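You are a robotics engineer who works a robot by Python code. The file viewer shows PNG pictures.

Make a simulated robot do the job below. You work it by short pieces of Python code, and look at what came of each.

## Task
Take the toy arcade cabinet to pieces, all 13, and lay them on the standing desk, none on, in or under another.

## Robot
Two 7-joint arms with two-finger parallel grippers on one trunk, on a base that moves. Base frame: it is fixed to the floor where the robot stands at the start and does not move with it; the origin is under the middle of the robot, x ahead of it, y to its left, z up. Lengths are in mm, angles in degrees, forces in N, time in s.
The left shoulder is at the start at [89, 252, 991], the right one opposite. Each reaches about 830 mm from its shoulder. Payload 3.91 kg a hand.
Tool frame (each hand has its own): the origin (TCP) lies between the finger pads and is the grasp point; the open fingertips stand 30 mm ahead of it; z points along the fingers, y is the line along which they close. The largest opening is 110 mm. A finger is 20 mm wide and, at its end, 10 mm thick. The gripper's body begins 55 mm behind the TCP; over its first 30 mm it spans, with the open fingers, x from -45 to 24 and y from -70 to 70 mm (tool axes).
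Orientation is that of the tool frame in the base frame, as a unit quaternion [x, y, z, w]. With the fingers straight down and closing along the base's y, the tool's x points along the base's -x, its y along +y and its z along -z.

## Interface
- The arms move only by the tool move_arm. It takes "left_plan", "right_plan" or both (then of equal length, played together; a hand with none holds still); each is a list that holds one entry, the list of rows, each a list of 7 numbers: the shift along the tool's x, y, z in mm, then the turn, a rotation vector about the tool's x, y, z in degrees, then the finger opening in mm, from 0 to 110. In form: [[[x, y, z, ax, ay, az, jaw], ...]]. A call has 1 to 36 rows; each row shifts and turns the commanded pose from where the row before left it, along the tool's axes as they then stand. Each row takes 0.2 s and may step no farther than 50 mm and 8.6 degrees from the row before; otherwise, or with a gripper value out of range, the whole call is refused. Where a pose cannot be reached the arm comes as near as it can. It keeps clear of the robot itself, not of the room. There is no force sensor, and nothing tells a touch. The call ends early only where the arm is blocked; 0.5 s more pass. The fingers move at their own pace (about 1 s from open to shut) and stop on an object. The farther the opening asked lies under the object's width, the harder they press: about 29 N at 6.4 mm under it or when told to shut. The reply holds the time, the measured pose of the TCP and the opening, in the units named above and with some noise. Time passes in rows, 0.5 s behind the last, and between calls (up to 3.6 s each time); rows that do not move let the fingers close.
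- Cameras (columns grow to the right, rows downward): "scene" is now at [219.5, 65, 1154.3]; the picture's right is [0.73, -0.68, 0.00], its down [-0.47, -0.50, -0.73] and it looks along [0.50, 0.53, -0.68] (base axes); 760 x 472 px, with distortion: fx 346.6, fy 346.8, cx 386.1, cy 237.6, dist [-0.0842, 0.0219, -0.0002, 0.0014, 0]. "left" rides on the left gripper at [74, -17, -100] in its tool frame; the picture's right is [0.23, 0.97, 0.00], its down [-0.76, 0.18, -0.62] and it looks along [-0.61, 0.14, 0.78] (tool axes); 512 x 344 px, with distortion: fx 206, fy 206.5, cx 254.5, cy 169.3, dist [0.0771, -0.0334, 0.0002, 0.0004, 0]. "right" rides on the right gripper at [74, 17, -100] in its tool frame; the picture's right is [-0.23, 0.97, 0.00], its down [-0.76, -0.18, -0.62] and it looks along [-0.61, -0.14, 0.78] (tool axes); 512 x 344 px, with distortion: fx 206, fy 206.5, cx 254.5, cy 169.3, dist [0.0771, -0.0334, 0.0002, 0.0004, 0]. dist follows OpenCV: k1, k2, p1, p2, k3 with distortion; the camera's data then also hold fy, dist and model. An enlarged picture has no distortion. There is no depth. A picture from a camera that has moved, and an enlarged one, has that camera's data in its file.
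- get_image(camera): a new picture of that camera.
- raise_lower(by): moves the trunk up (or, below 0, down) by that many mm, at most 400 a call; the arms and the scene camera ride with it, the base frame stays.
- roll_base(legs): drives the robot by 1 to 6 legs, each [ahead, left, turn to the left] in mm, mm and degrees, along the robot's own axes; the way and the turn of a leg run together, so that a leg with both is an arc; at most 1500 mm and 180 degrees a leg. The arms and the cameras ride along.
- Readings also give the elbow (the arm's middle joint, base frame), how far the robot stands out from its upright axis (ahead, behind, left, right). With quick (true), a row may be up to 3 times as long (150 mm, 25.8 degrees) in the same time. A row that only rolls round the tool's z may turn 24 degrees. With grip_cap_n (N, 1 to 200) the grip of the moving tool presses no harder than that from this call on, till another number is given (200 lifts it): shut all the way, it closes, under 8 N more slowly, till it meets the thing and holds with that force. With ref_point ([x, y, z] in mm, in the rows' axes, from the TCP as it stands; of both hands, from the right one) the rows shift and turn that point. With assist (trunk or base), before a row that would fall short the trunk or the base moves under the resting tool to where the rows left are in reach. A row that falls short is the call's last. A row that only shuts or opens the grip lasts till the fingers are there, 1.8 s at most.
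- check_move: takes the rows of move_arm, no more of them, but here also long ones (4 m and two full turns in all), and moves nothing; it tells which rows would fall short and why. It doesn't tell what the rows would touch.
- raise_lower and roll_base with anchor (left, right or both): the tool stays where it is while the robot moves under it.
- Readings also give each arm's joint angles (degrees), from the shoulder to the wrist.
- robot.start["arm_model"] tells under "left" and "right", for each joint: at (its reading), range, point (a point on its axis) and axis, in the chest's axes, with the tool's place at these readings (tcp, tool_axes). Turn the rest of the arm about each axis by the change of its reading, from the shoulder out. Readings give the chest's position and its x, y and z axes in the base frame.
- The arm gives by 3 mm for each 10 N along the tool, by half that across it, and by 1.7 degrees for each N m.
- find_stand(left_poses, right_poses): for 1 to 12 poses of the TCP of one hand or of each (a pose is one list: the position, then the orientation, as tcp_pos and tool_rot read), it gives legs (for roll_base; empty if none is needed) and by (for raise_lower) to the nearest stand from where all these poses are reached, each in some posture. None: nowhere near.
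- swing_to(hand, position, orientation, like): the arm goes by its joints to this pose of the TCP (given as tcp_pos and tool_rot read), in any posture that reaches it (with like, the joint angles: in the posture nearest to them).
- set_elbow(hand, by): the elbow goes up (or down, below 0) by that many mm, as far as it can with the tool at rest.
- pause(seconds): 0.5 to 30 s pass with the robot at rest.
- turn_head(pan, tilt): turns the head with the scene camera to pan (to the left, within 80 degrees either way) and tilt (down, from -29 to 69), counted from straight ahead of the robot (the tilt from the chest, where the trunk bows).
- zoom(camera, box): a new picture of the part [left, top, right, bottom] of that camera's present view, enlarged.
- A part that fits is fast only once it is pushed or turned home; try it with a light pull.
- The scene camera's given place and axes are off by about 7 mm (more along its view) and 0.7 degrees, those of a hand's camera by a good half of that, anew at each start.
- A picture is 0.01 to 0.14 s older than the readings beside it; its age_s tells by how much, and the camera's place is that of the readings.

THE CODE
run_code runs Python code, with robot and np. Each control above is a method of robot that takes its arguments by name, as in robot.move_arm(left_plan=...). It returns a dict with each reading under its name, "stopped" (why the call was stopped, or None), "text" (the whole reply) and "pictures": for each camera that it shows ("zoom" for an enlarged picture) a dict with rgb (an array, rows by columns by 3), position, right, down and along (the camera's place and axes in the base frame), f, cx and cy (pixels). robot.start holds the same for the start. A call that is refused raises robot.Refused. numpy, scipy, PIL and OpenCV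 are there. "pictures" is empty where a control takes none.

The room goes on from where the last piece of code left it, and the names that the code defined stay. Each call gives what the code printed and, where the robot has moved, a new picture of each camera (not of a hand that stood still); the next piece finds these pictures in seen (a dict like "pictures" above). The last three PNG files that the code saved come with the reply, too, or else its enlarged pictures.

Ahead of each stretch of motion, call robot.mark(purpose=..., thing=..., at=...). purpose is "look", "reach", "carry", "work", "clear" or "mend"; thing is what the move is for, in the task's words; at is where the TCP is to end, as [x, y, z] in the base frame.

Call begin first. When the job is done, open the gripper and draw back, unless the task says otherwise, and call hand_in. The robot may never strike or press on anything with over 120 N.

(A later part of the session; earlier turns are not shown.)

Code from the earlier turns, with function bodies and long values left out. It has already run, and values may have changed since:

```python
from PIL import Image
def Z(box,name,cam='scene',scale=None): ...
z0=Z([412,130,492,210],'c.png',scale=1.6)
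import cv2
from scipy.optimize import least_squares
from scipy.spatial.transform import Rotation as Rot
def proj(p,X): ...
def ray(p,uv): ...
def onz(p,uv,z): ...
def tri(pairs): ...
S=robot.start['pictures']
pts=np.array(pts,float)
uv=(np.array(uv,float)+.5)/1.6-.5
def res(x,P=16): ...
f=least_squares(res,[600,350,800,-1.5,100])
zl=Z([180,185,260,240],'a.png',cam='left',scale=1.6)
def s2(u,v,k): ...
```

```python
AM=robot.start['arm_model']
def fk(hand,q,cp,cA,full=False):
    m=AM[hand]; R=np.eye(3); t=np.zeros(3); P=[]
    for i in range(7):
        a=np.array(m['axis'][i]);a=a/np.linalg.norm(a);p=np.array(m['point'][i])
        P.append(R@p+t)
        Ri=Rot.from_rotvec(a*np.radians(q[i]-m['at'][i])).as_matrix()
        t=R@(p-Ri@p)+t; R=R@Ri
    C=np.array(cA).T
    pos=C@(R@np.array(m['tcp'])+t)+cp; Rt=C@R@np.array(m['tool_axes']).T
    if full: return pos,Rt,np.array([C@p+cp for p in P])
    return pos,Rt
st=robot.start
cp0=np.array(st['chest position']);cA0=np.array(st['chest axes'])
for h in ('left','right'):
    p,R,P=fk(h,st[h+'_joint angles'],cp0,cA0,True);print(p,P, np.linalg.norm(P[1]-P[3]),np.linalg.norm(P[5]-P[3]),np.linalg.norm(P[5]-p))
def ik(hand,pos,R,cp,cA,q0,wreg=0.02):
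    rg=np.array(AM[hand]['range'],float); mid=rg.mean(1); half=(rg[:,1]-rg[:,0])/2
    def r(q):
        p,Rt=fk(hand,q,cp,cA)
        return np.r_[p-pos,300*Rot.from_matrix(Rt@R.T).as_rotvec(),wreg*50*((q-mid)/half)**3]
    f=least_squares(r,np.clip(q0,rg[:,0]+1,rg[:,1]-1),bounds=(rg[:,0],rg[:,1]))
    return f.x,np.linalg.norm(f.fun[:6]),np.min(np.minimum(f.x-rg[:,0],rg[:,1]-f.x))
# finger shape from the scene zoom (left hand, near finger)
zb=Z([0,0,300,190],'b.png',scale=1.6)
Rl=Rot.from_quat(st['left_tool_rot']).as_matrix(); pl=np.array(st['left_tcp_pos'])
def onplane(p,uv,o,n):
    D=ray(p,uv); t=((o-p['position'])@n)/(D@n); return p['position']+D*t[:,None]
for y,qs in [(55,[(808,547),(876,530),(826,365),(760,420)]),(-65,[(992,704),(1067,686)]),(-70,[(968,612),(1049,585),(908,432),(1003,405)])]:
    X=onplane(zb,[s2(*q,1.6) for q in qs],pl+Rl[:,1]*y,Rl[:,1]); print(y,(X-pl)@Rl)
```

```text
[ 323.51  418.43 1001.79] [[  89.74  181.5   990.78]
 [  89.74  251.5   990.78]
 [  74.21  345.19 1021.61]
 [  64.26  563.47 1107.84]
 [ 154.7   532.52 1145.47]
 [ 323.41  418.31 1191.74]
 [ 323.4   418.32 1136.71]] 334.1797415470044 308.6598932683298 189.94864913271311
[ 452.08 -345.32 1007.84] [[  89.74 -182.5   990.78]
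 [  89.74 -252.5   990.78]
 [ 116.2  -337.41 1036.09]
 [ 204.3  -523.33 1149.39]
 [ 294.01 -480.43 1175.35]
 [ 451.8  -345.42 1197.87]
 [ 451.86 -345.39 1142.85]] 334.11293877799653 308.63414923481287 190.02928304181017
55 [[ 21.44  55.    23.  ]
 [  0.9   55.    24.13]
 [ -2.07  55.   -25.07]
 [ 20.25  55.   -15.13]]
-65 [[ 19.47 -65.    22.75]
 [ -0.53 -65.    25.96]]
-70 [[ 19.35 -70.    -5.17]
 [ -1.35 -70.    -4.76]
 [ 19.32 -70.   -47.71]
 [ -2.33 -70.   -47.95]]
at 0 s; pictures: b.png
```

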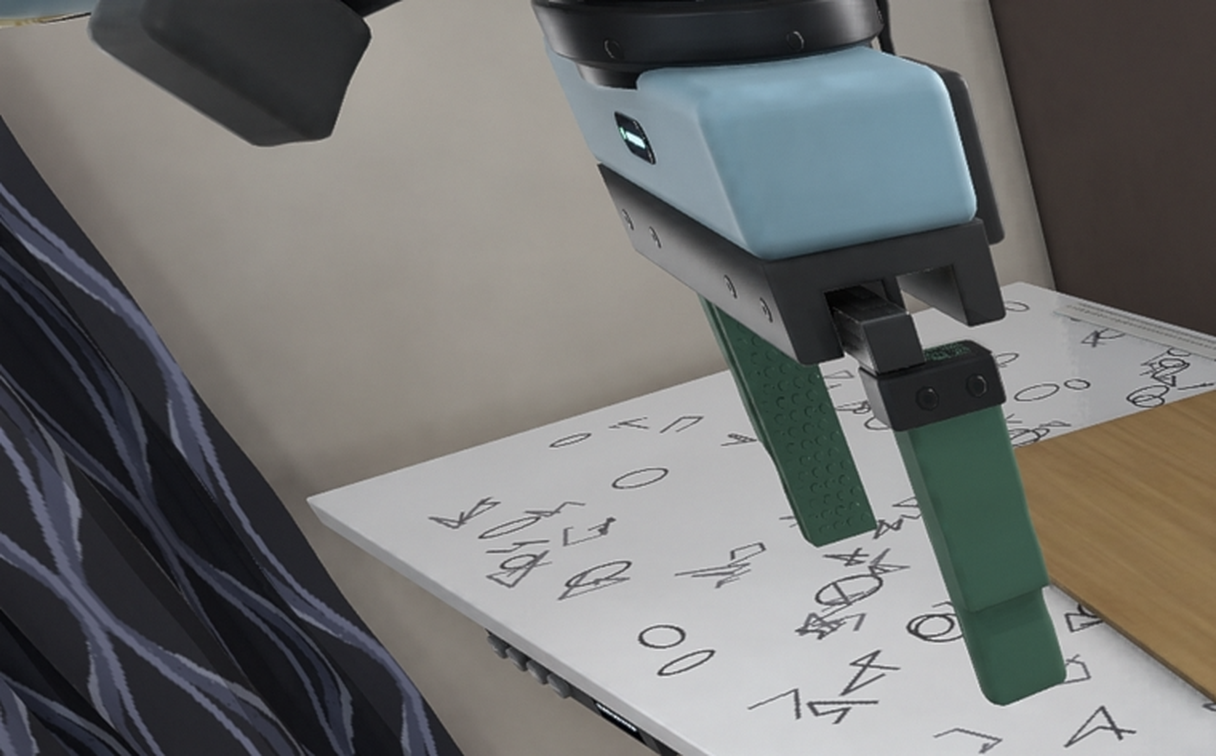

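```python
def Rdown(yaw):  # tool x points along yaw
    c,s=np.cos(np.radians(yaw)),np.sin(np.radians(yaw)); x=np.array([c,s,0]);z=np.array([0,0,-1.]); return np.c_[x,np.cross(z,x),z]
def Rside(yaw,tilt):
    c,s=np.cos(np.radians(yaw)),np.sin(np.radians(yaw));t=np.radians(tilt)
    z=np.array([c*np.cos(t),s*np.cos(t),-np.sin(t)]);x=np.array([c*np.sin(t),s*np.sin(t),np.cos(t)]); return np.c_[x,np.cross(z,x),z]
def best(hand,pos,R,cp=cp0,cA=cA0,n=6):
    rg=np.array(AM[hand]['range']);out=[]
    rs=np.random.RandomState(0)
    for i in range(n):
        q0=np.array(st[hand+'_joint angles']) if i==0 else rg[:,0]+rs.rand(7)*(rg[:,1]-rg[:,0])
        q,e,m=ik(hand,np.array(pos,float),R,cp,cA,q0)
        if e<1: out.append((round(m),q.round(0),fk(hand,q,cp,cA,True)[2][3].round(0)))
    return sorted(out,key=lambda o:-o[0])[:2]
for psi in (45,60,80):
  for y0 in (0,60):
    print('psi',psi,y0)
    for o in best('right',[530,y0,780],Rside(psi,0)): print('  R0',o)
    for o in best('right',[530,y0,780],Rside(psi,20))[:1]: print('  R20',o)
    for o in best('left',[540,y0,840],Rdown(psi),n=1): print('  L',o)
print(best('left',[680,200,840],Rdown(190),n=1))
print(best('left',[600,350,750],Rdown(60),n=1))
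print(best('left',[420,250,750],Rdown(60),n=1))
# yellow piece and stud heights
x=f.x; Rm=Rot.from_euler('z',x[3]).as_matrix(); 
for nm,(u,v),q in [('yellow stud top',(-24,-24),(471,310)),('red round stud top',(24,-24),(672,425)),('orange stud',(-8,-24),(529,407))]:
    ws=np.arange(0,100,.1); X=np.array([x[0],x[1],x[2]])+Rm@[u,v,0]+np.outer(ws,[0,0,1]); d=np.linalg.norm(proj(z0,X)-s2(*q,1.6),axis=1); print(nm,ws[d.argmin()],d.min())
```

```text
psi 45 0
  R0 (28, array([ 81.,  36., -78., 116., -37., -31., -92.]), array([ 296., -426.,  794.]))
  R0 (28, array([ 81.,  36., -78., 116., -37., -31., -92.]), array([ 296., -426.,  794.]))
  R20 (23, array([ 101.,   37.,  -90.,  121.,    3.,  -42., -109.]), array([ 347., -429.,  871.]))
psi 45 60
  R0 (33, array([ 84.,  26., -81., 111., -35., -36., -95.]), array([ 322., -374.,  784.]))
  R0 (33, array([ 84.,  26., -81., 111., -35., -36., -95.]), array([ 322., -374.,  784.]))
  R20 (29, array([ 102.,   26.,  -90.,  115.,    2.,  -48., -108.]), array([ 373., -373.,  861.]))
psi 60 0
  R0 (33, array([ 83.,  39., -76., 111., -49.,  -8., -76.]), array([ 298., -440.,  808.]))
  R0 (33, array([  56.,   24.,  -39.,  111., -110.,   23.,  -35.]), array([ 216., -368.,  704.]))
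  R20 (28, array([  66.,   26.,  -43.,  116., -131.,   46.,   -6.]), array([ 260., -378.,  732.]))
psi 60 60
  R0 (37, array([ 88.,  30., -81., 107., -41., -15., -84.]), array([ 329., -393.,  805.]))
  R0 (37, array([ 88.,  30., -81., 107., -41., -15., -84.]), array([ 329., -393.,  805.]))
  R20 (33, array([ 111.,   30.,  -99.,  111.,    8.,  -25., -110.]), array([ 382., -391.,  907.]))
psi 80 0
  R0 (45, array([ 71.,  30., -50.,  99., -58.,  33., -74.]), array([ 275., -400.,  755.]))
  R0 (45, array([ 71.,  30., -50.,  99., -58.,  33., -74.]), array([ 275., -400.,  755.]))
  R20 (40, array([ 88.,  36., -66., 104., -82.,  33., -39.]), array([ 322., -428.,  826.]))
psi 80 60
  R0 (47, array([ 76.,  24., -58.,  95., -60.,  26., -73.]), array([ 303., -366.,  760.]))
  R0 (47, array([ 76.,  24., -58.,  95., -60.,  26., -73.]), array([ 303., -366.,  760.]))
  R20 (43, array([ 92.,  28., -71., 101., -91.,  30., -30.]), array([ 349., -385.,  827.]))
[]
[(13, array([-39., 134.,  57.,  82., 104., -70., -89.]), array([ 335.,  473., 1039.]))]
[(16, array([-28., 127.,  50., 128.,  90., -65., -50.]), array([ 297.,  503., 1067.]))]
yellow stud top 64.2 0.3031929312532056
red round stud top 51.300000000000004 1.468130022089407
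orange stud 45.0 0.01120469085113169
at 0 s; pictures: none, as the robot has not moved
```

```python
def show(r):
    global last
    last=r
    print('stopped',r['stopped'],{k:r[k] for k in r if k not in('pictures','text','stopped','arm_model','stands out','chest axes','trunk travel left (down, up)')})
robot.mark(purpose='reach',thing='toy arcade cabinet',at=[378,670,1002])
r=robot.roll_base(legs=[[58,250,0]]);show(r);print(r['text'])
r=robot.turn_head(pan=12,tilt=48);show(r)
```

```text
stopped None {'clock': 2.6, 'left_tcp_pos': [379.7, 665.8, 1001.8], 'left_tool_rot': [-0.002, 1.0, 0.0, 0.0], 'left_width': 109.8, 'left_joint angles': [63.0, 110.2, 2.3, 124.8, 122.8, -102.8, 34.1], 'left_elbow': [121.5, 810.5, 1105.7], 'right_tcp_pos': [513.4, -97.6, 1007.8], 'right_tool_rot': [-0.002, 1.0, -0.001, 0.001], 'right_width': 110.1, 'right_joint angles': [5.9, 121.7, 51.2, 107.5, 120.8, -96.1, 40.6], 'right_elbow': [265.6, -274.4, 1149.3], 'robot x, y, heading': [60.3, 249.1, 0.3], 'chest position': [130.8, 245.1, 1003.1], 'head pan, tilt': [47.2, 43.2]}
clock: 2.6
left_tcp_pos: [379.7, 665.8, 1001.8]
left_tool_rot: [-0.002, 1.0, 0.0, 0.0]
left_width: 109.8
left_joint angles: [63.0, 110.2, 2.3, 124.8, 122.8, -102.8, 34.1]
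left_elbow: [121.5, 810.5, 1105.7]
right_tcp_pos: [513.4, -97.6, 1007.8]
right_tool_rot: [-0.002, 1.0, -0.001, 0.001]
right_width: 110.1
right_joint angles: [5.9, 121.7, 51.2, 107.5, 120.8, -96.1, 40.6]
right_elbow: [265.6, -274.4, 1149.3]
trunk travel left (down, up): [-250.0, 264.0]
robot x, y, heading: [60.3, 249.1, 0.3]
stands out: [504.0, 321.0, 644.0, 600.0]
chest position: [130.8, 245.1, 1003.1]
chest axes: [[0.8067, 0.003, -0.591], [-0.0046, 1.0, -0.0011], [0.591, 0.0036, 0.8067]]
head pan, tilt: [47.2, 43.2]
stopped None {'clock': 4.0, 'left_tcp_pos': [380.4, 664.5, 1002.6], 'left_tool_rot': [-0.002, 1.0, 0.0, 0.0], 'left_width': 109.8, 'left_joint angles': [63.0, 110.2, 2.3, 124.8, 122.8, -102.8, 34.1], 'left_elbow': [117.0, 806.0, 1106.9], 'right_tcp_pos': [511.2, -98.8, 1008.4], 'right_tool_rot': [-0.002, 1.0, 0.0, 0.001], 'right_width': 110.1, 'right_joint angles': [5.9, 121.7, 51.2, 107.5, 120.8, -96.1, 40.6], 'right_elbow': [262.8, -276.7, 1150.4], 'robot x, y, heading': [60.2, 248.7, 0.3], 'chest position': [131.5, 243.6, 1002.8], 'head pan, tilt': [11.9, 48.0]}
at 4 s; pictures: scene, right, left
```

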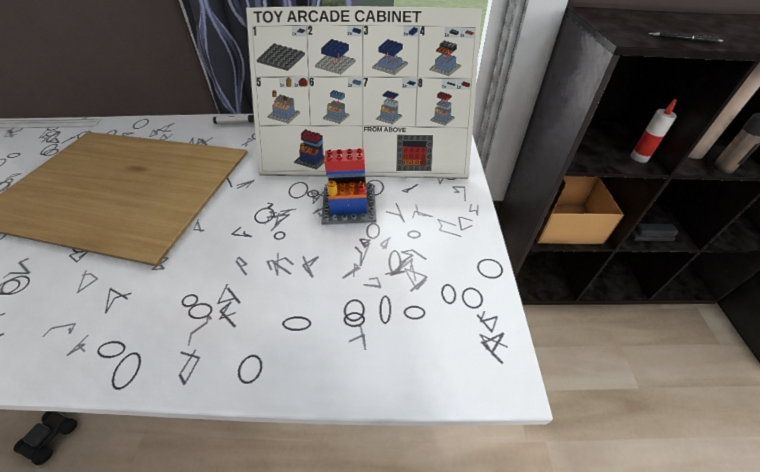

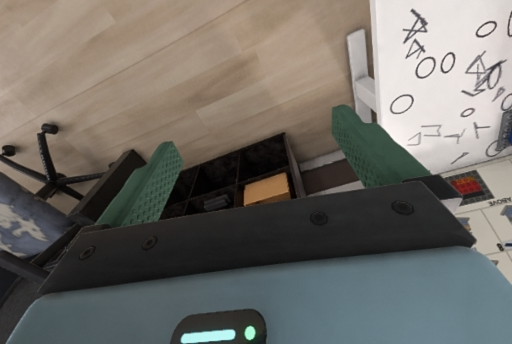

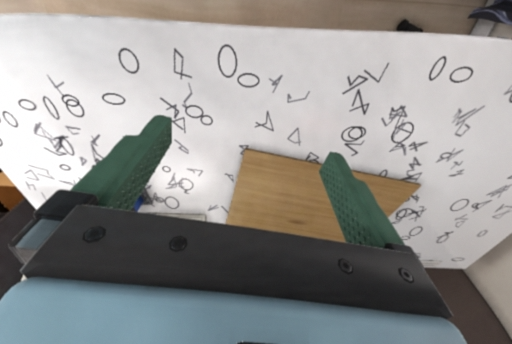

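```python
V1=dict(seen)
rs=[robot.get_image(camera='left') for i in range(8)]
print(rs[0].keys())
for r in rs: print(r.get('clock'),r.get('left_tcp_pos'),r.get('left_tool_rot'),r.get('left_width'),r['pictures']['left']['position'],r['pictures']['left']['along'].round(4).tolist())
z1=Z([300,140,400,230],'a.png',scale=1.6)
zfl=Z([130,100,370,230],'b.png',cam='left',scale=2.6)
zfr=Z([130,90,370,220],'c.png',cam='right',scale=2.6)
print(zfl['rgb'].shape,z1['rgb'].shape)
```

```text
dict_keys(['stopped', 'text', 'taken', 'pictures'])
None None None None [ 306.3  647.8 1101.1] [0.6061, 0.145, -0.7821]
None None None None [ 306.3  647.8 1101.1] [0.6061, 0.145, -0.7821]
None None None None [ 306.3  647.8 1101.1] [0.6061, 0.145, -0.7821]
None None None None [ 306.3  647.8 1101.1] [0.6061, 0.145, -0.7821]
None None None None [ 306.3  647.8 1101.1] [0.6061, 0.145, -0.7821]
None None None None [ 306.3  647.8 1101.1] [0.6061, 0.145, -0.7821]
None None None None [ 306.3  647.8 1101.1] [0.6061, 0.145, -0.7821]
None None None None [ 306.3  647.8 1101.1] [0.6061, 0.145, -0.7821]
(346, 512, 3) (473, 760, 3)
at 4 s; pictures: a.png, b.png, c.png
```

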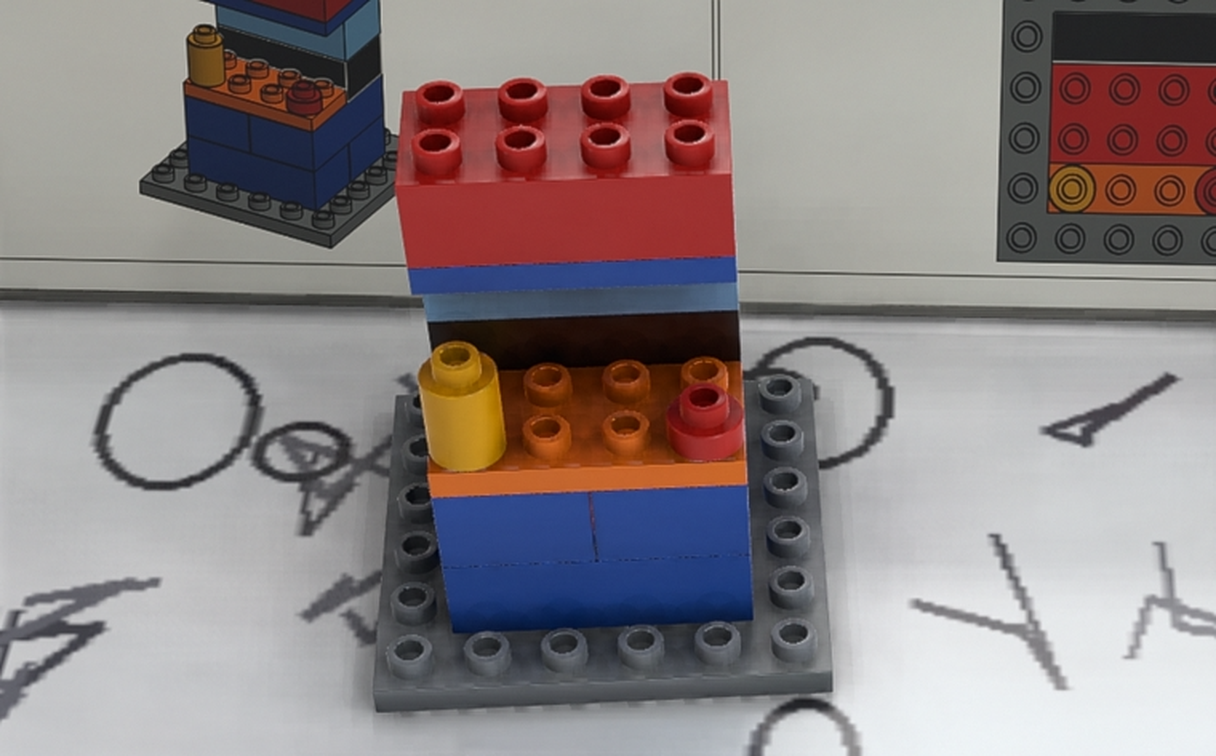

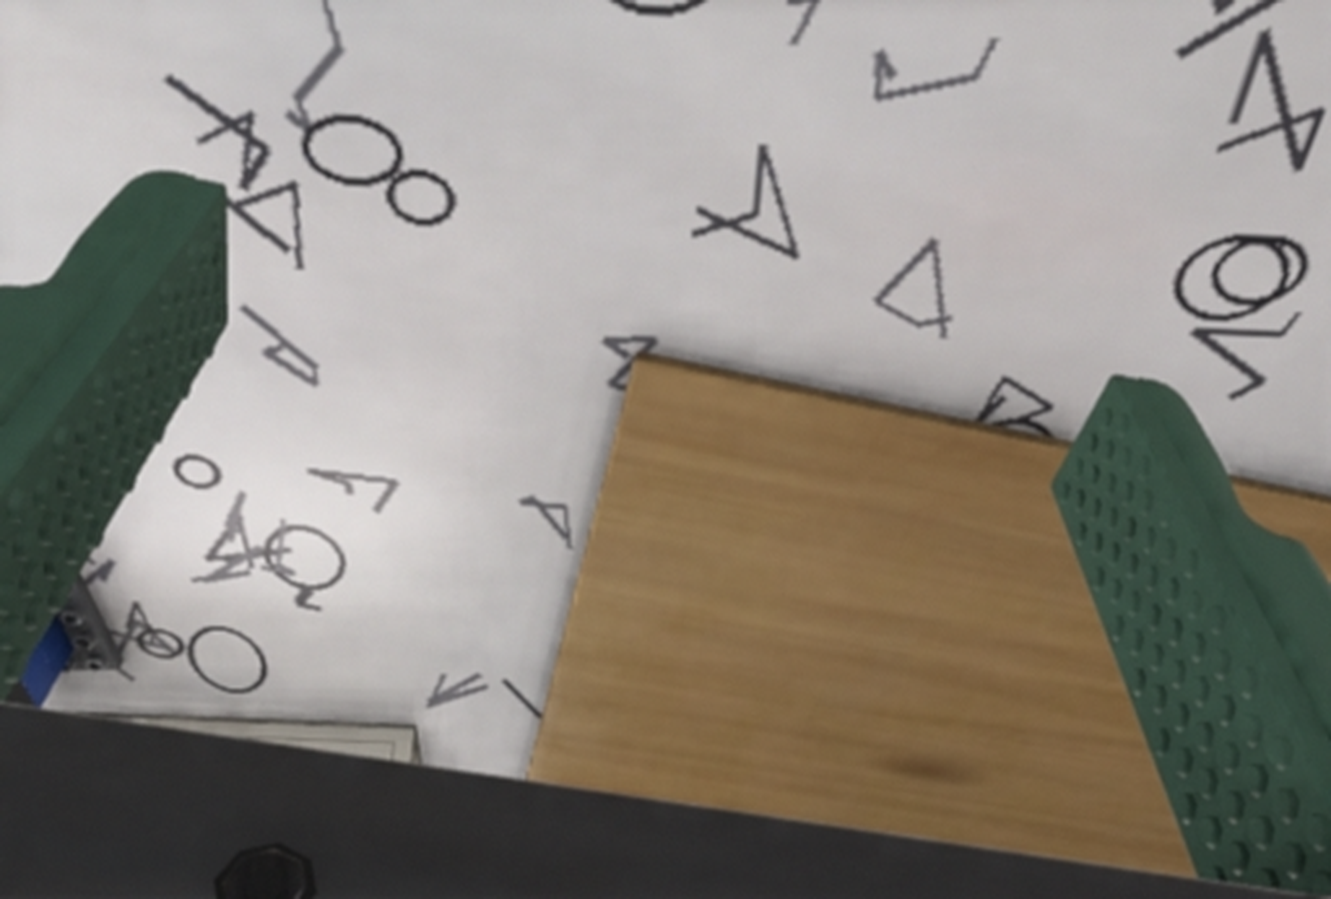

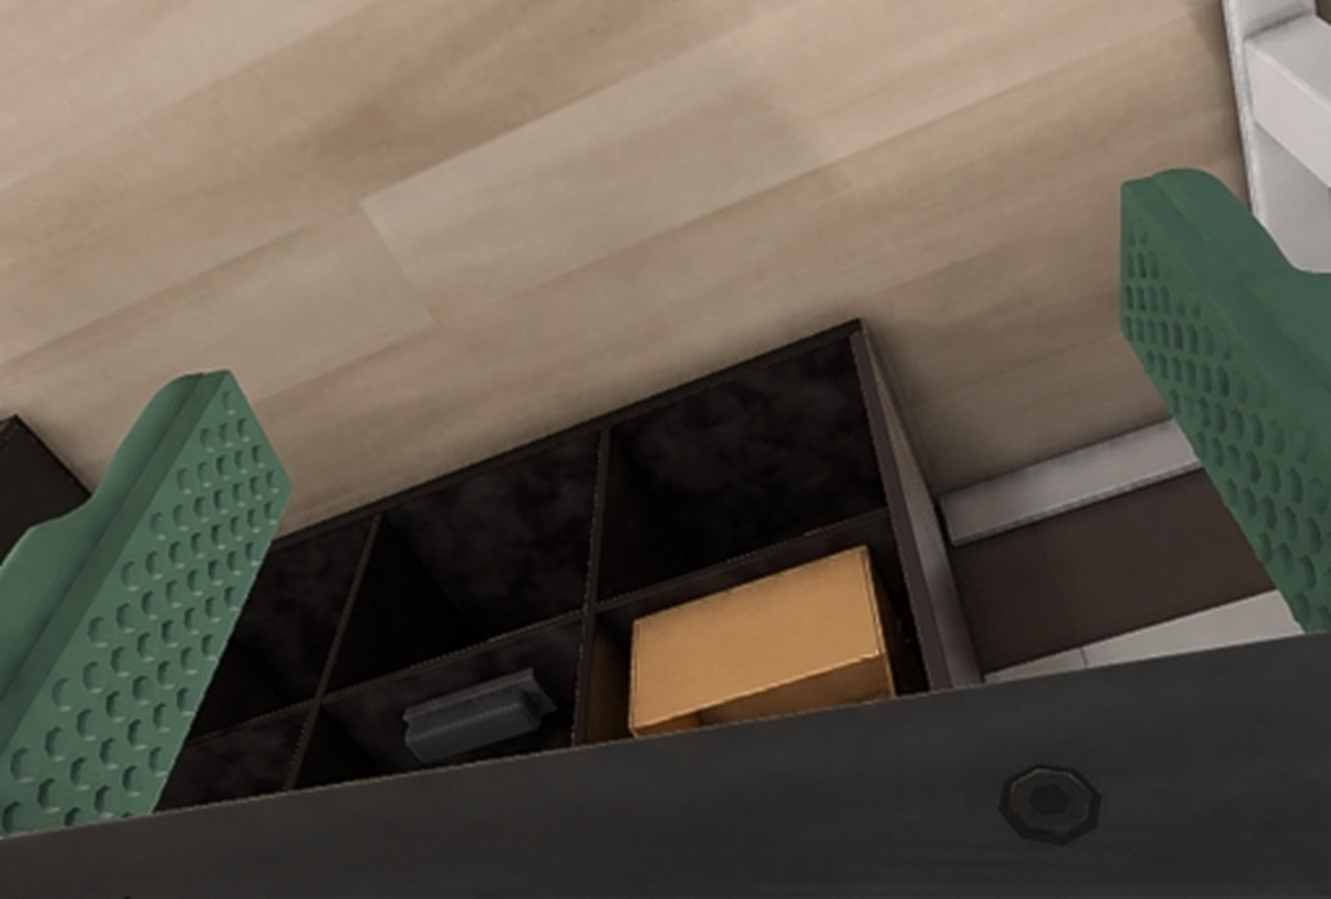

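```python
DEL={c:np.zeros(6) for c in ('scene','left','right')}
def cmat(p):
    M=np.c_[p['right'],p['down'],p['along']]; U,_,Vt=np.linalg.svd(M); return U@Vt
def cor(p,cam,d=None):
    d=DEL[cam] if d is None else d
    M=cmat(p); q=dict(p); q['position']=p['position']+M@d[:3]
    M2=M@Rot.from_rotvec(np.radians(d[3:])).as_matrix(); q['right'],q['down'],q['along']=M2.T
    return q
PAIRS={'left':[],'right':[]}
def addpair(r,pics):
    for h in ('left','right'):
        if h in pics:
            R=Rot.from_quat(r[h+'_tool_rot']).as_matrix(); PAIRS[h].append((R.T@(pics[h]['position']-r[h+'_tcp_pos']),R.T@cmat(pics[h])))
addpair(st,S);addpair(last,V1)
for h in PAIRS:
    for a in PAIRS[h]: print(h,a[0],a[1].T.round(4).tolist())
def mount(h):
    t=np.array([74,-17 if h=='left' else 17,-100.]); 
    return t,Rot.from_matrix(np.array([a[1] for a in PAIRS[h]])).mean().as_matrix()
def toolpose(p,h):
    t,M=mount(h); R=cmat(p)@M.T; return p['position']-R@t,R
views=[('scene',S['scene']),('scene',V1['scene']),('left',S['left']),('left',V1['left']),('right',V1['right'])]
def ortho(p,z,x0=200,x1=900,y0=80,y1=1100,res=1.):
    xs,ys=np.meshgrid(np.arange(x0,x1,res),np.arange(y0,y1,res))
    X=np.c_[xs.ravel(),ys.ravel(),np.full(xs.size,z)]
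    uv=proj(p,X).astype(np.float32)
    dd=(X-p['position']); bad=(dd@p['along'])/np.linalg.norm(dd,axis=1)<0.5; uv[bad]=-10
    return cv2.remap(p['rgb'],uv[:,0].reshape(xs.shape),uv[:,1].reshape(xs.shape),cv2.INTER_CUBIC)
O=[ortho(p,716) for c,p in views]
Image.fromarray(np.hstack(O)).resize((1750,510)).save('a.png')
```

```text
left [ 72.9  -15.7  -99.79] [[0.2271, 0.9739, -0.0001], [-0.7598, 0.1771, -0.6256], [-0.6092, 0.1421, 0.7801]]
left [ 74.17 -16.4  -98.5 ] [[0.2281, 0.9736, -0.0006], [-0.7616, 0.178, -0.6231], [-0.6066, 0.1426, 0.7821]]
right [ 73.5  20.5 -99.9] [[-0.2288, 0.9735, 0.0015], [-0.7611, -0.1779, -0.6237], [-0.6069, -0.1439, 0.7816]]
right [  73.33   18.69 -100.15] [[-0.2301, 0.9732, -0.0004], [-0.7626, -0.1806, -0.6212], [-0.6046, -0.1427, 0.7836]]
at 4 s; pictures: a.png
```

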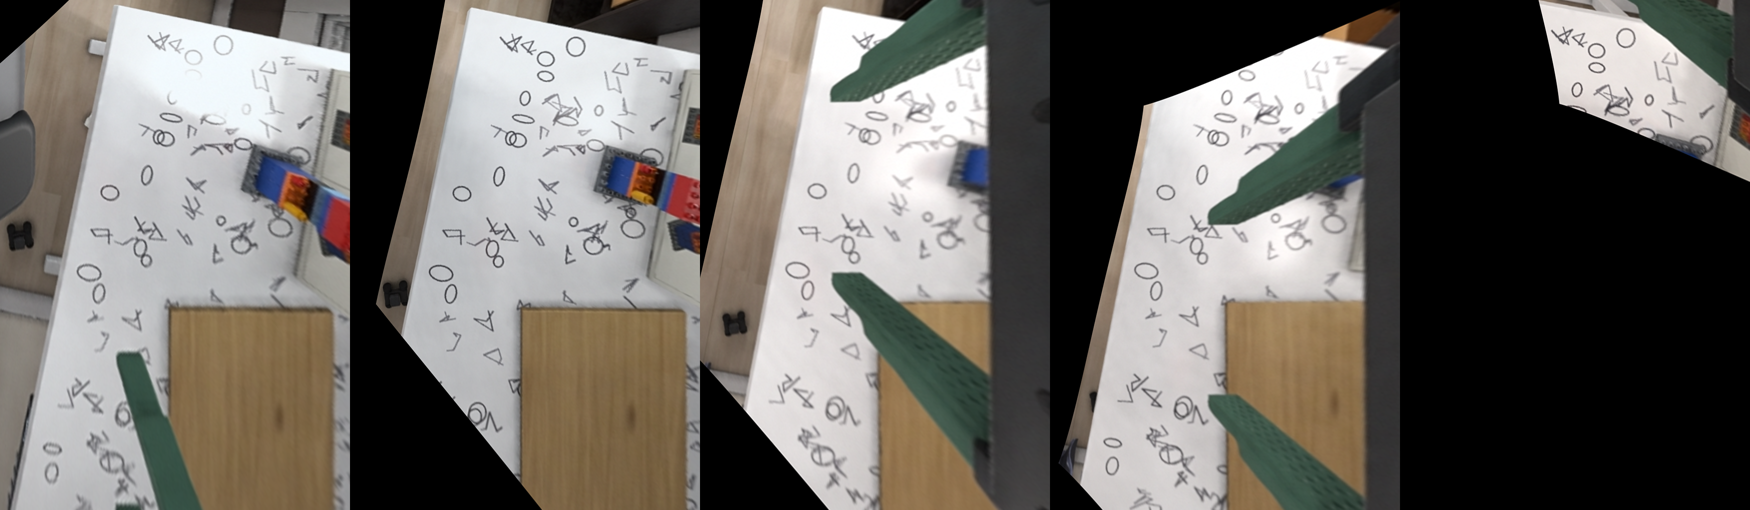

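```python
def hp(im):
    g=cv2.cvtColor(im,cv2.COLOR_RGB2GRAY).astype(np.float32); return cv2.GaussianBlur(g,(0,0),1.2)/(cv2.GaussianBlur(g,(0,0),8)+5)
def good(im):
    b=cv2.medianBlur(im,15).astype(int); return (b.min(2)>135)&((b.max(2)-b.min(2))<22)
def match(views,z,srch=25,H=26,box=(200,900,80,1100)):
    x0,x1,y0,y1=box
    C=[cor(p,c) for c,p in views]; O=[ortho(p,z,*box) for p in C]; G=[hp(o) for o in O]; M=[good(o) for o in O]; out=[]
    for i in range(len(views)):
      for j in range(i+1,len(views)):
        for yy in range(H+srch,G[i].shape[0]-H-srch,30):
          for xx in range(H+srch,G[i].shape[1]-H-srch,30):
            sl=np.s_[yy-H:yy+H+1,xx-H:xx+H+1]
            if M[i][sl].mean()<.98 or M[j][sl].mean()<.98: continue
            T=G[i][sl]
            if T[8:-8,8:-8].std()<0.06: continue
            c=cv2.matchTemplate(G[j][yy-H-srch:yy+H+srch+1,xx-H-srch:xx+H+srch+1],T,cv2.TM_CCOEFF_NORMED)
            a,b=np.unravel_index(c.argmax(),c.shape)
            if c.max()<.85 or min(a,b)==0 or max(a,b)==2*srch: continue
            dy=.5*(c[a-1,b]-c[a+1,b])/(c[a-1,b]-2*c[a,b]+c[a+1,b]);dx=.5*(c[a,b-1]-c[a,b+1])/(c[a,b-1]-2*c[a,b]+c[a,b+1])
            Xi=np.array([x0+xx,y0+yy,z]);Xj=Xi+[b-srch+dx,a-srch+dy,0]
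            out.append((i,j,proj(C[i],Xi)[0],proj(C[j],Xj)[0]))
    return out
MT=match(views,716)
from collections import Counter
print(Counter((m[0],m[1]) for m in MT))
# stud observations: (cam, picture, model points (u,v,w), pixel)
SH=4.4
def studs(lst,k): return np.array([l[0] for l in lst],float),(np.array([l[1] for l in lst],float)+.5)/k-.5
o0=('scene',z0,np.c_[pts[:,:2]*16,6.4+SH+102.4*pts[:,2]],uv)
l=[((16*i-40,-40,6.4+SH),q) for i,q in enumerate([(409,649),(487,646),(564,643),(641,640),(717,636),(793,633)])]
l+=[((40,16*i-24,6.4+SH),q) for i,q in enumerate([(790,581),(787,530),(785,481),(782,433),(779,387)])]
l+=[((16*i-24,-8,108.8+SH),q) for i,q in enumerate([(436,141),(520,138),(605,135),(689,132)])]
l+=[((16*i-24,8,108.8+SH),q) for i,q in enumerate([(439,93),(522,90),(605,87),(688,84)])]
l+=[((-24,-24,70.4+SH),(456,354)),((24,-24,57.6+SH),(705,397)),((-8,-24,51.2+SH),(547,426)),((8,-24,51.2+SH),(626,423))]
l+=[((-48,-48,0),(375,712)),((48,-48,0),(832,690)),((-48,-48,6.4),(374,688)),((48,-48,6.4),(832,667))]
o1=('scene',z1)+studs(l,1.6)
l=[((16*i-40,-40,6.4+SH),q) for i,q in enumerate([(536,269),(479,270),(421,271),(364,272),(306,273),(248,274)])]+[((-40,-24,6.4+SH),(542,306)),((-40,-8,6.4+SH),(547,343)),((40,-24,6.4+SH),(258,312))]
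o2=('left',zl)+studs(l,1.6)
OBS=[o0,o1,o2]
def fing(w): return [(10,-w/2,30),(-10,-w/2,30),(10,w/2,30),(-10,w/2,30)]
FOBS=[('left',zfl)+studs(list(zip(fing(109.9),[(226,185),(228,322),(1113,375),(1052,484)])),2.6),
      ('right',zfr)+studs(list(zip(fing(110),[(229,369),(293,487),(1121,183),(1121,329)])),2.6)]
for h,p,X,u in FOBS:
    t,R=toolpose(p,h); print(h,(proj(p,t+X@R.T)-u)*206/p['f'])
def unpack(x): return {'scene':x[0:6],'left':x[6:12],'right':x[12:18]},x[18],x[19:22],x[22]
def resid(x,det=False):
    D,zd,mp,sc=unpack(x); R=[]
    C=[cor(p,c,D[c]) for c,p in views]
    a=[]
    for (i,j) in sorted(set((m[0],m[1]) for m in MT)):
        ms=[m for m in MT if m[0]==i and m[1]==j]
        a.append(((onz(C[i],[m[2] for m in ms],zd)-onz(C[j],[m[3] for m in ms],zd))[:,:2]/1.0).ravel())
    R.append(np.concatenate(a))
    Rm=Rot.from_euler('z',mp[2],degrees=True).as_matrix()
    R.append(np.concatenate([((proj(cor(p,c,D[c]),np.array([mp[0],mp[1],zd])+sc*X@Rm.T)-u)*np.linalg.norm(p['position']-[mp[0],mp[1],zd])/p['f']/0.5).ravel() for c,p,X,u in OBS]))
    a=[]
    for h,p,X,u in FOBS:
        t,Rt=toolpose(p,h); a.append(((proj(cor(p,h,D[h]),t+X@Rt.T)-u)*150/p['f']/0.5).ravel())
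    R.append(np.concatenate(a))
    R.append(np.r_[D['scene']/[5,5,8,.6,.6,.6],D['left']/[3,3,4,.4,.4,.4],D['right']/[3,3,4,.4,.4,.4]])
    if det: return R
    return np.concatenate(R)
x0=np.r_[np.zeros(18),716,741,426,-74.3,1]
fb=least_squares(resid,x0,loss='soft_l1');print(unpack(fb.x),fb.x[22]*16);print([np.sqrt((r**2).mean()) for r in resid(fb.x,True)])
```

```text
Counter({(0, 1): 70, (1, 2): 70, (1, 3): 62, (0, 2): 61, (2, 3): 59, (0, 3): 58, (1, 4): 19, (3, 4): 3, (0, 4): 2})
left [[ 3.36 -8.84]
 [ 3.14 -6.8 ]
 [ 1.22 -9.5 ]
 [ 0.57 -7.49]]
right [[5.86 1.95]
 [5.99 2.35]
 [2.98 1.62]
 [2.91 2.08]]
({'scene': array([ 3.53, -1.96,  4.2 , -0.3 ,  0.56, -0.08]), 'left': array([-0.23, -5.63, -3.09,  0.09,  0.05, -0.69]), 'right': array([ 0.75,  0.34,  2.37, -0.27,  0.89, -0.4 ])}, np.float64(712.6795239601657), array([747.09, 418.06, -74.42]), np.float64(0.9926884855805873)) 15.883015769289397
[np.float64(0.37447413671978014), np.float64(1.1331295767213334), np.float64(2.9492934541886062), np.float64(0.9430437653956446)]
at 4 s; pictures: none, as the robot has not moved
```

```python
DEL,ZD,MP0,SC=unpack(fb.x); DEL=dict(DEL)
print(resid(fb.x,True)[2].reshape(-1,2)*.5)
print('card',onz(cor(V1['scene'],'scene'),[(258,175),(467,178)],ZD),'board',onz(cor(V1['scene'],'scene'),[(158,264),(246,151)],ZD+6),'desk',onz(cor(V1['scene'],'scene'),[(552,420),(0,406),(472,135)],ZD))
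CMD={h:toolpose(V1[h],h) for h in ('left','right')}; JAW={'left':110.,'right':110.}
print(CMD)
def row(a,b,j):
    return list(a[1].T@(b[0]-a[0]))+list(np.degrees(Rot.from_matrix(a[1].T@b[1]).as_rotvec()))+[float(j)]
def torows(h,poses):
    a=CMD[h];out=[]
    for p,R,j in poses: out.append([float(v) for v in row(a,(p,R),j)]);a=(p,R)
    return out
def chk(left=None,right=None):
    kw={}
    if left: kw['left_plan']=[torows('left',left)]
    if right: kw['right_plan']=[torows('right',right)]
    r=robot.check_move(**kw); print(r['text']); return r
def M2B(mp,X):  # model -> base; mp=(pos,R)
    return mp[0]+np.array(X,float)@mp[1].T
def Rz(a): return Rot.from_euler('z',a,degrees=True).as_matrix()
def pull_pose(mp,u,v,wtip,yaw=-90):  # fingers down, tool x toward the model's front by default
    return M2B(mp,[u,v,wtip+30]),mp[1]@Rdown(yaw)
def hold_pose(mp,vref,wtop,vtip,tilt,u=0):  # from the back; finger's top edge runs through (vref,wtop), ends at vtip
    R=Rside(-90,tilt); c=np.array([u,vtip,wtop-(vref-vtip)*np.tan(np.radians(tilt))])
    return M2B(mp,c-10*R[:,0]-30*R[:,2]),mp[1]@R
mp0=(np.array([MP0[0],MP0[1],ZD]),Rz(MP0[2])); mpW=(np.array([585,300,ZD]),Rz(180))
A=hold_pose(mpW,16,87.5,-6,12); Apre=hold_pose(mpW,16,87.5,75,12)
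print(A,Apre)
L=[(*pull_pose(mp0,0,0,140),85),(*pull_pose(mp0,0,0,94),85),(*pull_pose(mp0,0,0,114),64),(*pull_pose(mpW,0,0,114),64),(*pull_pose(mpW,0,0,94),64),(*pull_pose(mpW,0,0,94),64),(*pull_pose(mpW,0,0,94),64),(*pull_pose(mpW,0,0,90),64)]
Rr=[(*Apre,85)]*5+[(*A,85),(*A,64),(*A,64)]
r=chk(L,Rr);print(r.keys())
```

```text
[[ 4.31  0.21]
 [ 3.79  0.73]
 [ 0.03 -0.15]
 [-0.39  0.49]
 [ 0.07 -0.49]
 [ 0.43  0.25]
 [ 0.08 -0.11]
 [-0.16  0.56]]
card [[793.39 623.46 712.68]
 [873.08 210.78 712.68]] board [[545.4  677.47 718.68]
 [858.53 682.7  718.68]] desk [[ 443.77   86.9   712.68]
 [ 310.46  743.12  712.68]
 [1036.57  206.9   712.68]]
{'left': (array([ 380.06,  665.12, 1000.98]), array([[-1., -0., -0.],
       [-0.,  1., -0.],
       [ 0., -0., -1.]])), 'right': (array([ 511.72,  -97.02, 1008.43]), array([[-1., -0.,  0.],
       [-0.,  1.,  0.],
       [-0.,  0., -1.]]))}
(array([585.  , 274.58, 791.96]), array([[ 0.  ,  1.  ,  0.  ],
       [ 0.21, -0.  ,  0.98],
       [ 0.98,  0.  , -0.21]])) (array([585.  , 193.58, 809.18]), array([[ 0.  ,  1.  ,  0.  ],
       [ 0.21, -0.  ,  0.98],
       [ 0.98,  0.  , -0.21]]))
left hand would fall short: row 1, 2, 3, 4, 5, 6, 7, 8 (row 1: joint 2 at its end (1 is at the shoulder); short by 91.0 mm and 3.0 degrees; another posture of the arm reaches the last pose; with assist the robot looks for a place from which the rows are in reach)
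right hand would fall short: row 1, 2, 3, 4, 5, 6, 7, 8 (row 1: joint 1, 5 at its end (1 is at the shoulder); short by 5.0 mm and 2.0 degrees; another posture of the arm reaches the last pose; with assist the robot looks for a place from which the rows are in reach)
dict_keys(['stopped', 'text', 'left hand would fall short', 'right hand would fall short', 'pictures'])
at 4 s; pictures: scene
```

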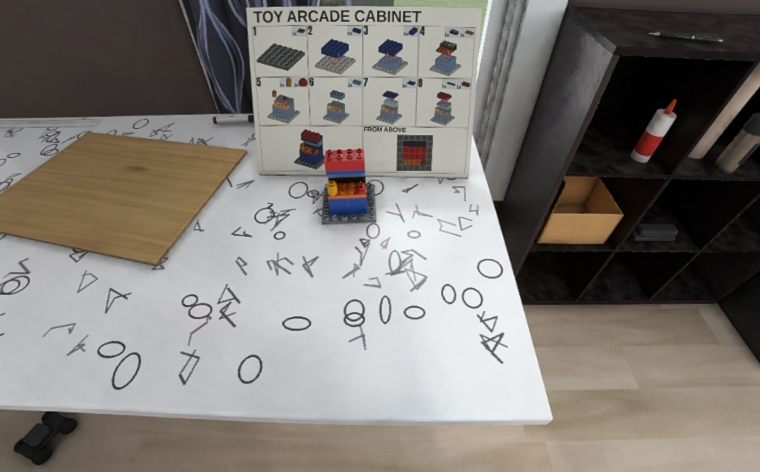

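```python
cp1=cp0+[58,246.5,0];cA1=cA0
def ik2(hand,pos,R,q0):
    q,e,m=ik(hand,pos,R,cp1,cA1,q0,0.1); q,e,m=ik(hand,pos,R,cp1,cA1,q,0.002) if e>0.5 else (q,e,m)
    return q,e,m
def rep(hand,pose,q0):
    q,e,m=ik2(hand,pose[0],pose[1],np.array(q0,float)); print(hand,pose[0].round(0),q.round(0),round(e,1),round(m),fk(hand,q,cp1,cA1,True)[2][3].round(0)); return q
q=[140,30,-90,60,0,-90,0]
for ps in [pull_pose(mp0,0,0,140),pull_pose(mp0,0,0,94),pull_pose(mpW,0,0,94),pull_pose(mpW,0,0,50),pull_pose(mpW,0,0,80,0),(np.array([470,420,745.]),Rdown(90)),(np.array([660,600,745.]),Rdown(90)),(np.array([470,600,745.]),Rdown(90))]:
    q=rep('left',ps,q)
print(best('left',*pull_pose(mp0,0,0,140),cp=cp1,n=20))
q=[90,36,-66,104,-82,33,-39]
for ps in [Apre,A,hold_pose(mpW,32,62,2,12),hold_pose(mpW,32,62,2,0)]:
    q=rep('right',ps,q)
```

```text
left [747. 418. 883.] [134.  15. -90.  47.  94. -96.  48.] 0.1 19 [ 474.  557. 1036.]
left [747. 418. 837.] [129.  16. -90.  50.  91. -93.  49.] 0.1 22 [ 475.  563. 1009.]
left [585. 300. 837.] [133.  20. -92.  94.  96. -90. -17.] 0.0 25 [ 468.  586. 1026.]
left [585. 300. 793.] [128.  20. -94.  94.  91. -87. -16.] 0.0 28 [470. 586. 999.]
left [585. 300. 823.] [131.  20. -93.  94.  95. -89.  73.] 0.0 26 [ 469.  586. 1017.]
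left [470. 420. 745.] [120.  46. -95. 128.  81. -86.  -8.] 0.1 16 [397. 719. 963.]
left [660. 600. 745.] [118.  50. -87.  81.  85. -86. -59.] 0.0 29 [383. 733. 959.]
left [470. 600. 745.] [106.  76. -79. 126.  81. -86. -40.] 0.1 18 [250. 815. 960.]
[(20, array([ 136.,   15.,  -95.,   47.,  -81.,   95., -132.]), array([ 473.,  556., 1044.])), (20, array([ 136.,   15.,  -95.,   47.,  -81.,   95., -132.]), array([ 473.,  556., 1044.]))]
right [585. 194. 809.] [ 83.  40. -55.  99. -56.  47. -66.] 0.0 45 [ 359. -200.  819.]
right [585. 275. 792.] [ 86.  29. -61.  96. -63.  40. -62.] 0.0 48 [ 387. -147.  805.]
right [585. 267. 765.] [ 83.  29. -60.  93. -62.  42. -67.] 0.0 51 [ 377. -147.  792.]
right [585. 268. 765.] [ 74.  25. -53.  89. -51.  45. -82.] 0.0 48 [ 354. -127.  757.]
at 4 s; pictures: none, as the robot has not moved
```

```python
Lvia=pull_pose(mp0,0,-70,185); qL=rep('left',Lvia,[134,15,-90,60,94,-96,48])
Rvia=hold_pose(mpW,16,87.5,110,12); qR=rep('right',Rvia,[83,40,-55,99,124,-47,114])
for h,q1 in (('left',qL),('right',qR)):
    q0=np.array(last[h+'_joint angles'])
    for s in np.linspace(0,1,9):
        p,R,P=fk(h,q0+s*(q1-q0),cp1,cA1,True); print(h,p.round(0),'z',R[:,2],'elbow',P[3].round(0),'wrist',P[5].round(0))
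```

```text
left [680. 399. 928.] [141.  24. -92.  71. 101. -98.  64.] 0.1 17 [ 455.  605. 1068.]
right [585. 159. 817.] [ 70.  34. -32. 100. 111. -63. 120.] 0.0 44 [ 330. -177.  769.]
left [ 382.  665. 1002.] z [ 0.  0. -1.] elbow [ 122.  810. 1108.] wrist [ 381.  665. 1192.]
left [415. 680. 977.] z [ 0.04 -0.2  -0.98] elbow [ 142.  827. 1048.] wrist [ 407.  718. 1163.]
left [456. 675. 948.] z [ 0.04 -0.36 -0.93] elbow [181. 830. 998.] wrist [ 448.  744. 1125.]
left [504. 649. 922.] z [ 0.01 -0.46 -0.89] elbow [233. 820. 963.] wrist [ 502.  737. 1090.]
left [552. 604. 904.] z [-0.05 -0.5  -0.86] elbow [293. 796. 948.] wrist [ 560.  700. 1068.]
left [594. 548. 895.] z [-0.1  -0.47 -0.88] elbow [351. 761. 954.] wrist [ 613.  637. 1062.]
left [628. 490. 896.] z [-0.13 -0.37 -0.92] elbow [401. 715. 979.] wrist [ 652.  560. 1071.]
left [655. 438. 906.] z [-0.1  -0.21 -0.97] elbow [ 437.  663. 1019.] wrist [ 674.  478. 1091.]
left [680. 399. 928.] z [ 0. -0. -1.] elbow [ 455.  605. 1068.] wrist [ 680.  399. 1118.]
right [ 510.  -99. 1008.] z [ 0.  0. -1.] elbow [ 262. -277. 1149.] wrist [ 510.  -99. 1198.]
right [ 508. -155.  986.] z [ 0.07  0.16 -0.98] elbow [ 220. -310. 1108.] wrist [ 495. -186. 1173.]
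right [ 506. -191.  949.] z [ 0.14  0.33 -0.93] elbow [ 190. -331. 1053.] wrist [ 479. -253. 1127.]
right [ 510. -200.  903.] z [ 0.2   0.49 -0.85] elbow [ 176. -339.  990.] wrist [ 472. -293. 1064.]
right [ 525. -179.  855.] z [ 0.24  0.64 -0.73] elbow [ 180. -332.  926.] wrist [ 479. -300.  994.]
right [ 547. -129.  816.] z [ 0.25  0.77 -0.6 ] elbow [ 200. -311.  866.] wrist [ 500. -274.  930.]
right [570. -51. 795.] z [ 0.21  0.87 -0.45] elbow [ 236. -277.  817.] wrist [ 531. -216.  881.]
right [587.  48. 796.] z [ 0.12  0.94 -0.32] elbow [ 281. -232.  783.] wrist [ 563. -131.  856.]
right [585. 159. 817.] z [ 0.    0.98 -0.21] elbow [ 330. -177.  769.] wrist [585. -27. 856.]
at 4 s; pictures: none, as the robot has not moved
```

```python
def quat(R): return [float(v) for v in Rot.from_matrix(R).as_quat()]
robot.mark(purpose='reach',thing='toy arcade cabinet',at=[float(v) for v in Rvia[0]])
r=robot.swing_to(hand='right',position=[float(v) for v in Rvia[0]],orientation=quat(Rvia[1]),like=[85,45,-55,100,122,-48,112]);show(r)
if not r['stopped']:
    CMD['right']=Rvia
    robot.mark(purpose='reach',thing='toy arcade cabinet',at=[float(v) for v in Lvia[0]])
    r=robot.swing_to(hand='left',position=[float(v) for v in Lvia[0]],orientation=quat(Lvia[1]),like=[136,24,-92,71,98,-95,60]);show(r)
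    CMD['left']=Lvia
```

```text
stopped None {'clock': 8.1, 'left_tcp_pos': [380.4, 664.5, 1002.6], 'left_tool_rot': [-0.003, 1.0, 0.001, 0.0], 'left_width': 109.8, 'left_joint angles': [62.9, 110.1, 2.3, 124.9, 122.7, -102.8, 34.2], 'left_elbow': [117.0, 806.0, 1106.9], 'right_tcp_pos': [584.9, 158.4, 816.8], 'right_tool_rot': [0.55, 0.548, 0.445, -0.445], 'right_width': 110.1, 'right_joint angles': [81.1, 43.4, -50.9, 100.0, 126.5, -50.9, 112.3], 'right_elbow': [345.2, -218.4, 821.3], 'robot x, y, heading': [60.2, 248.7, 0.3], 'chest position': [131.4, 243.6, 1003.3], 'head pan, tilt': [11.9, 48.0]}
stopped None {'clock': 12.0, 'left_tcp_pos': [678.5, 399.2, 927.0], 'left_tool_rot': [-0.136, 0.991, -0.001, -0.003], 'left_width': 109.8, 'left_joint angles': [139.2, 23.6, -90.2, 70.7, 100.1, -98.7, 63.3], 'left_elbow': [452.7, 601.4, 1064.3], 'right_tcp_pos': [584.8, 158.3, 816.3], 'right_tool_rot': [0.55, 0.548, 0.445, -0.445], 'right_width': 110.1, 'right_joint angles': [80.6, 43.2, -50.6, 99.8, 126.2, -51.1, 112.1], 'right_elbow': [343.1, -217.0, 824.7], 'robot x, y, heading': [60.2, 248.7, 0.3], 'chest position': [130.7, 243.4, 1004.8], 'head pan, tilt': [11.9, 48.0]}
at 12 s; pictures: scene, right, left
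```

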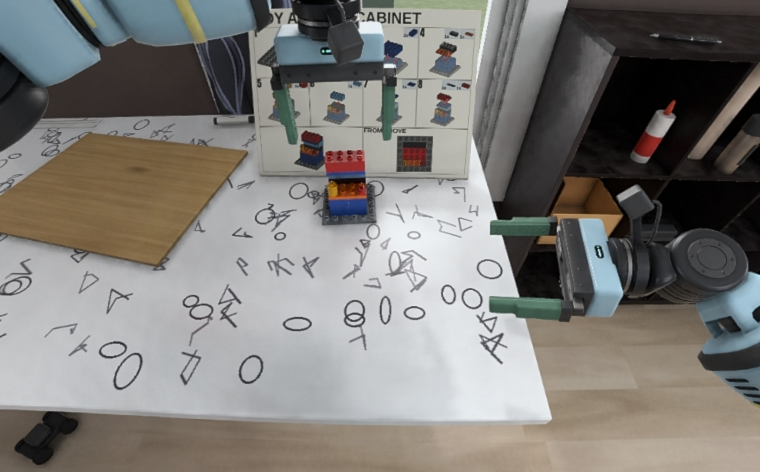

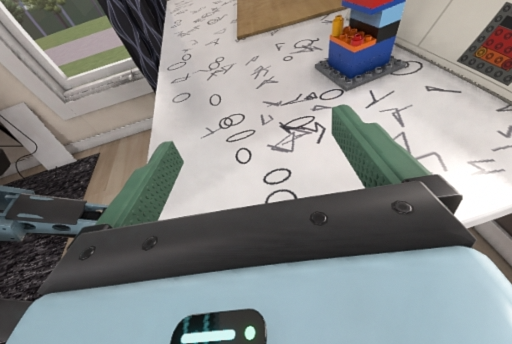

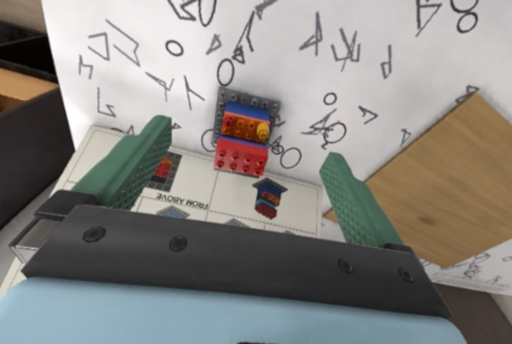

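```python
V2=dict(seen);addpair(last,V2)
for h in PAIRS:
    for a in PAIRS[h]: print(h,a[0])
    print(toolpose(V2[h],h)[0],CMD[h][0],np.degrees(Rot.from_matrix(CMD[h][1].T@toolpose(V2[h],h)[1]).as_rotvec()))
L=[(*pull_pose(mp0,0,0,140),85),(*pull_pose(mp0,0,0,94),85),(*pull_pose(mp0,0,0,114),64),(*pull_pose(mpW,0,0,114),64),(*pull_pose(mpW,0,0,94),64),(*pull_pose(mpW,0,0,94),64),(*pull_pose(mpW,0,0,94),64),(*pull_pose(mpW,0,0,90),64)]
Rr=[(*Apre,85)]*5+[(*A,85),(*A,64),(*A,64)]
r=chk(L,Rr)
z2l=Z([190,80,310,185],'a.png',cam='left',scale=2.4)
z2r=Z([300,0,430,100],'b.png',cam='right',scale=2.4)
z2s=Z([260,70,420,170],'c.png',scale=1.6)
```

```text
left [ 72.9  -15.7  -99.79]
left [ 74.17 -16.4  -98.5 ]
left [ 71.38 -18.12 -98.94]
[681.38 398.82 925.96] [679.66 399.26 927.68] [ 0.12  0.31 -0.1 ]
right [ 73.5  20.5 -99.9]
right [  73.33   18.69 -100.15]
right [ 73.09  17.72 -99.14]
[585.5  158.9  815.18] [585.   158.58 816.62] [-0.04  0.03  0.06]
every row is in reach
at 12 s; pictures: scene, a.png, b.png, c.png
```

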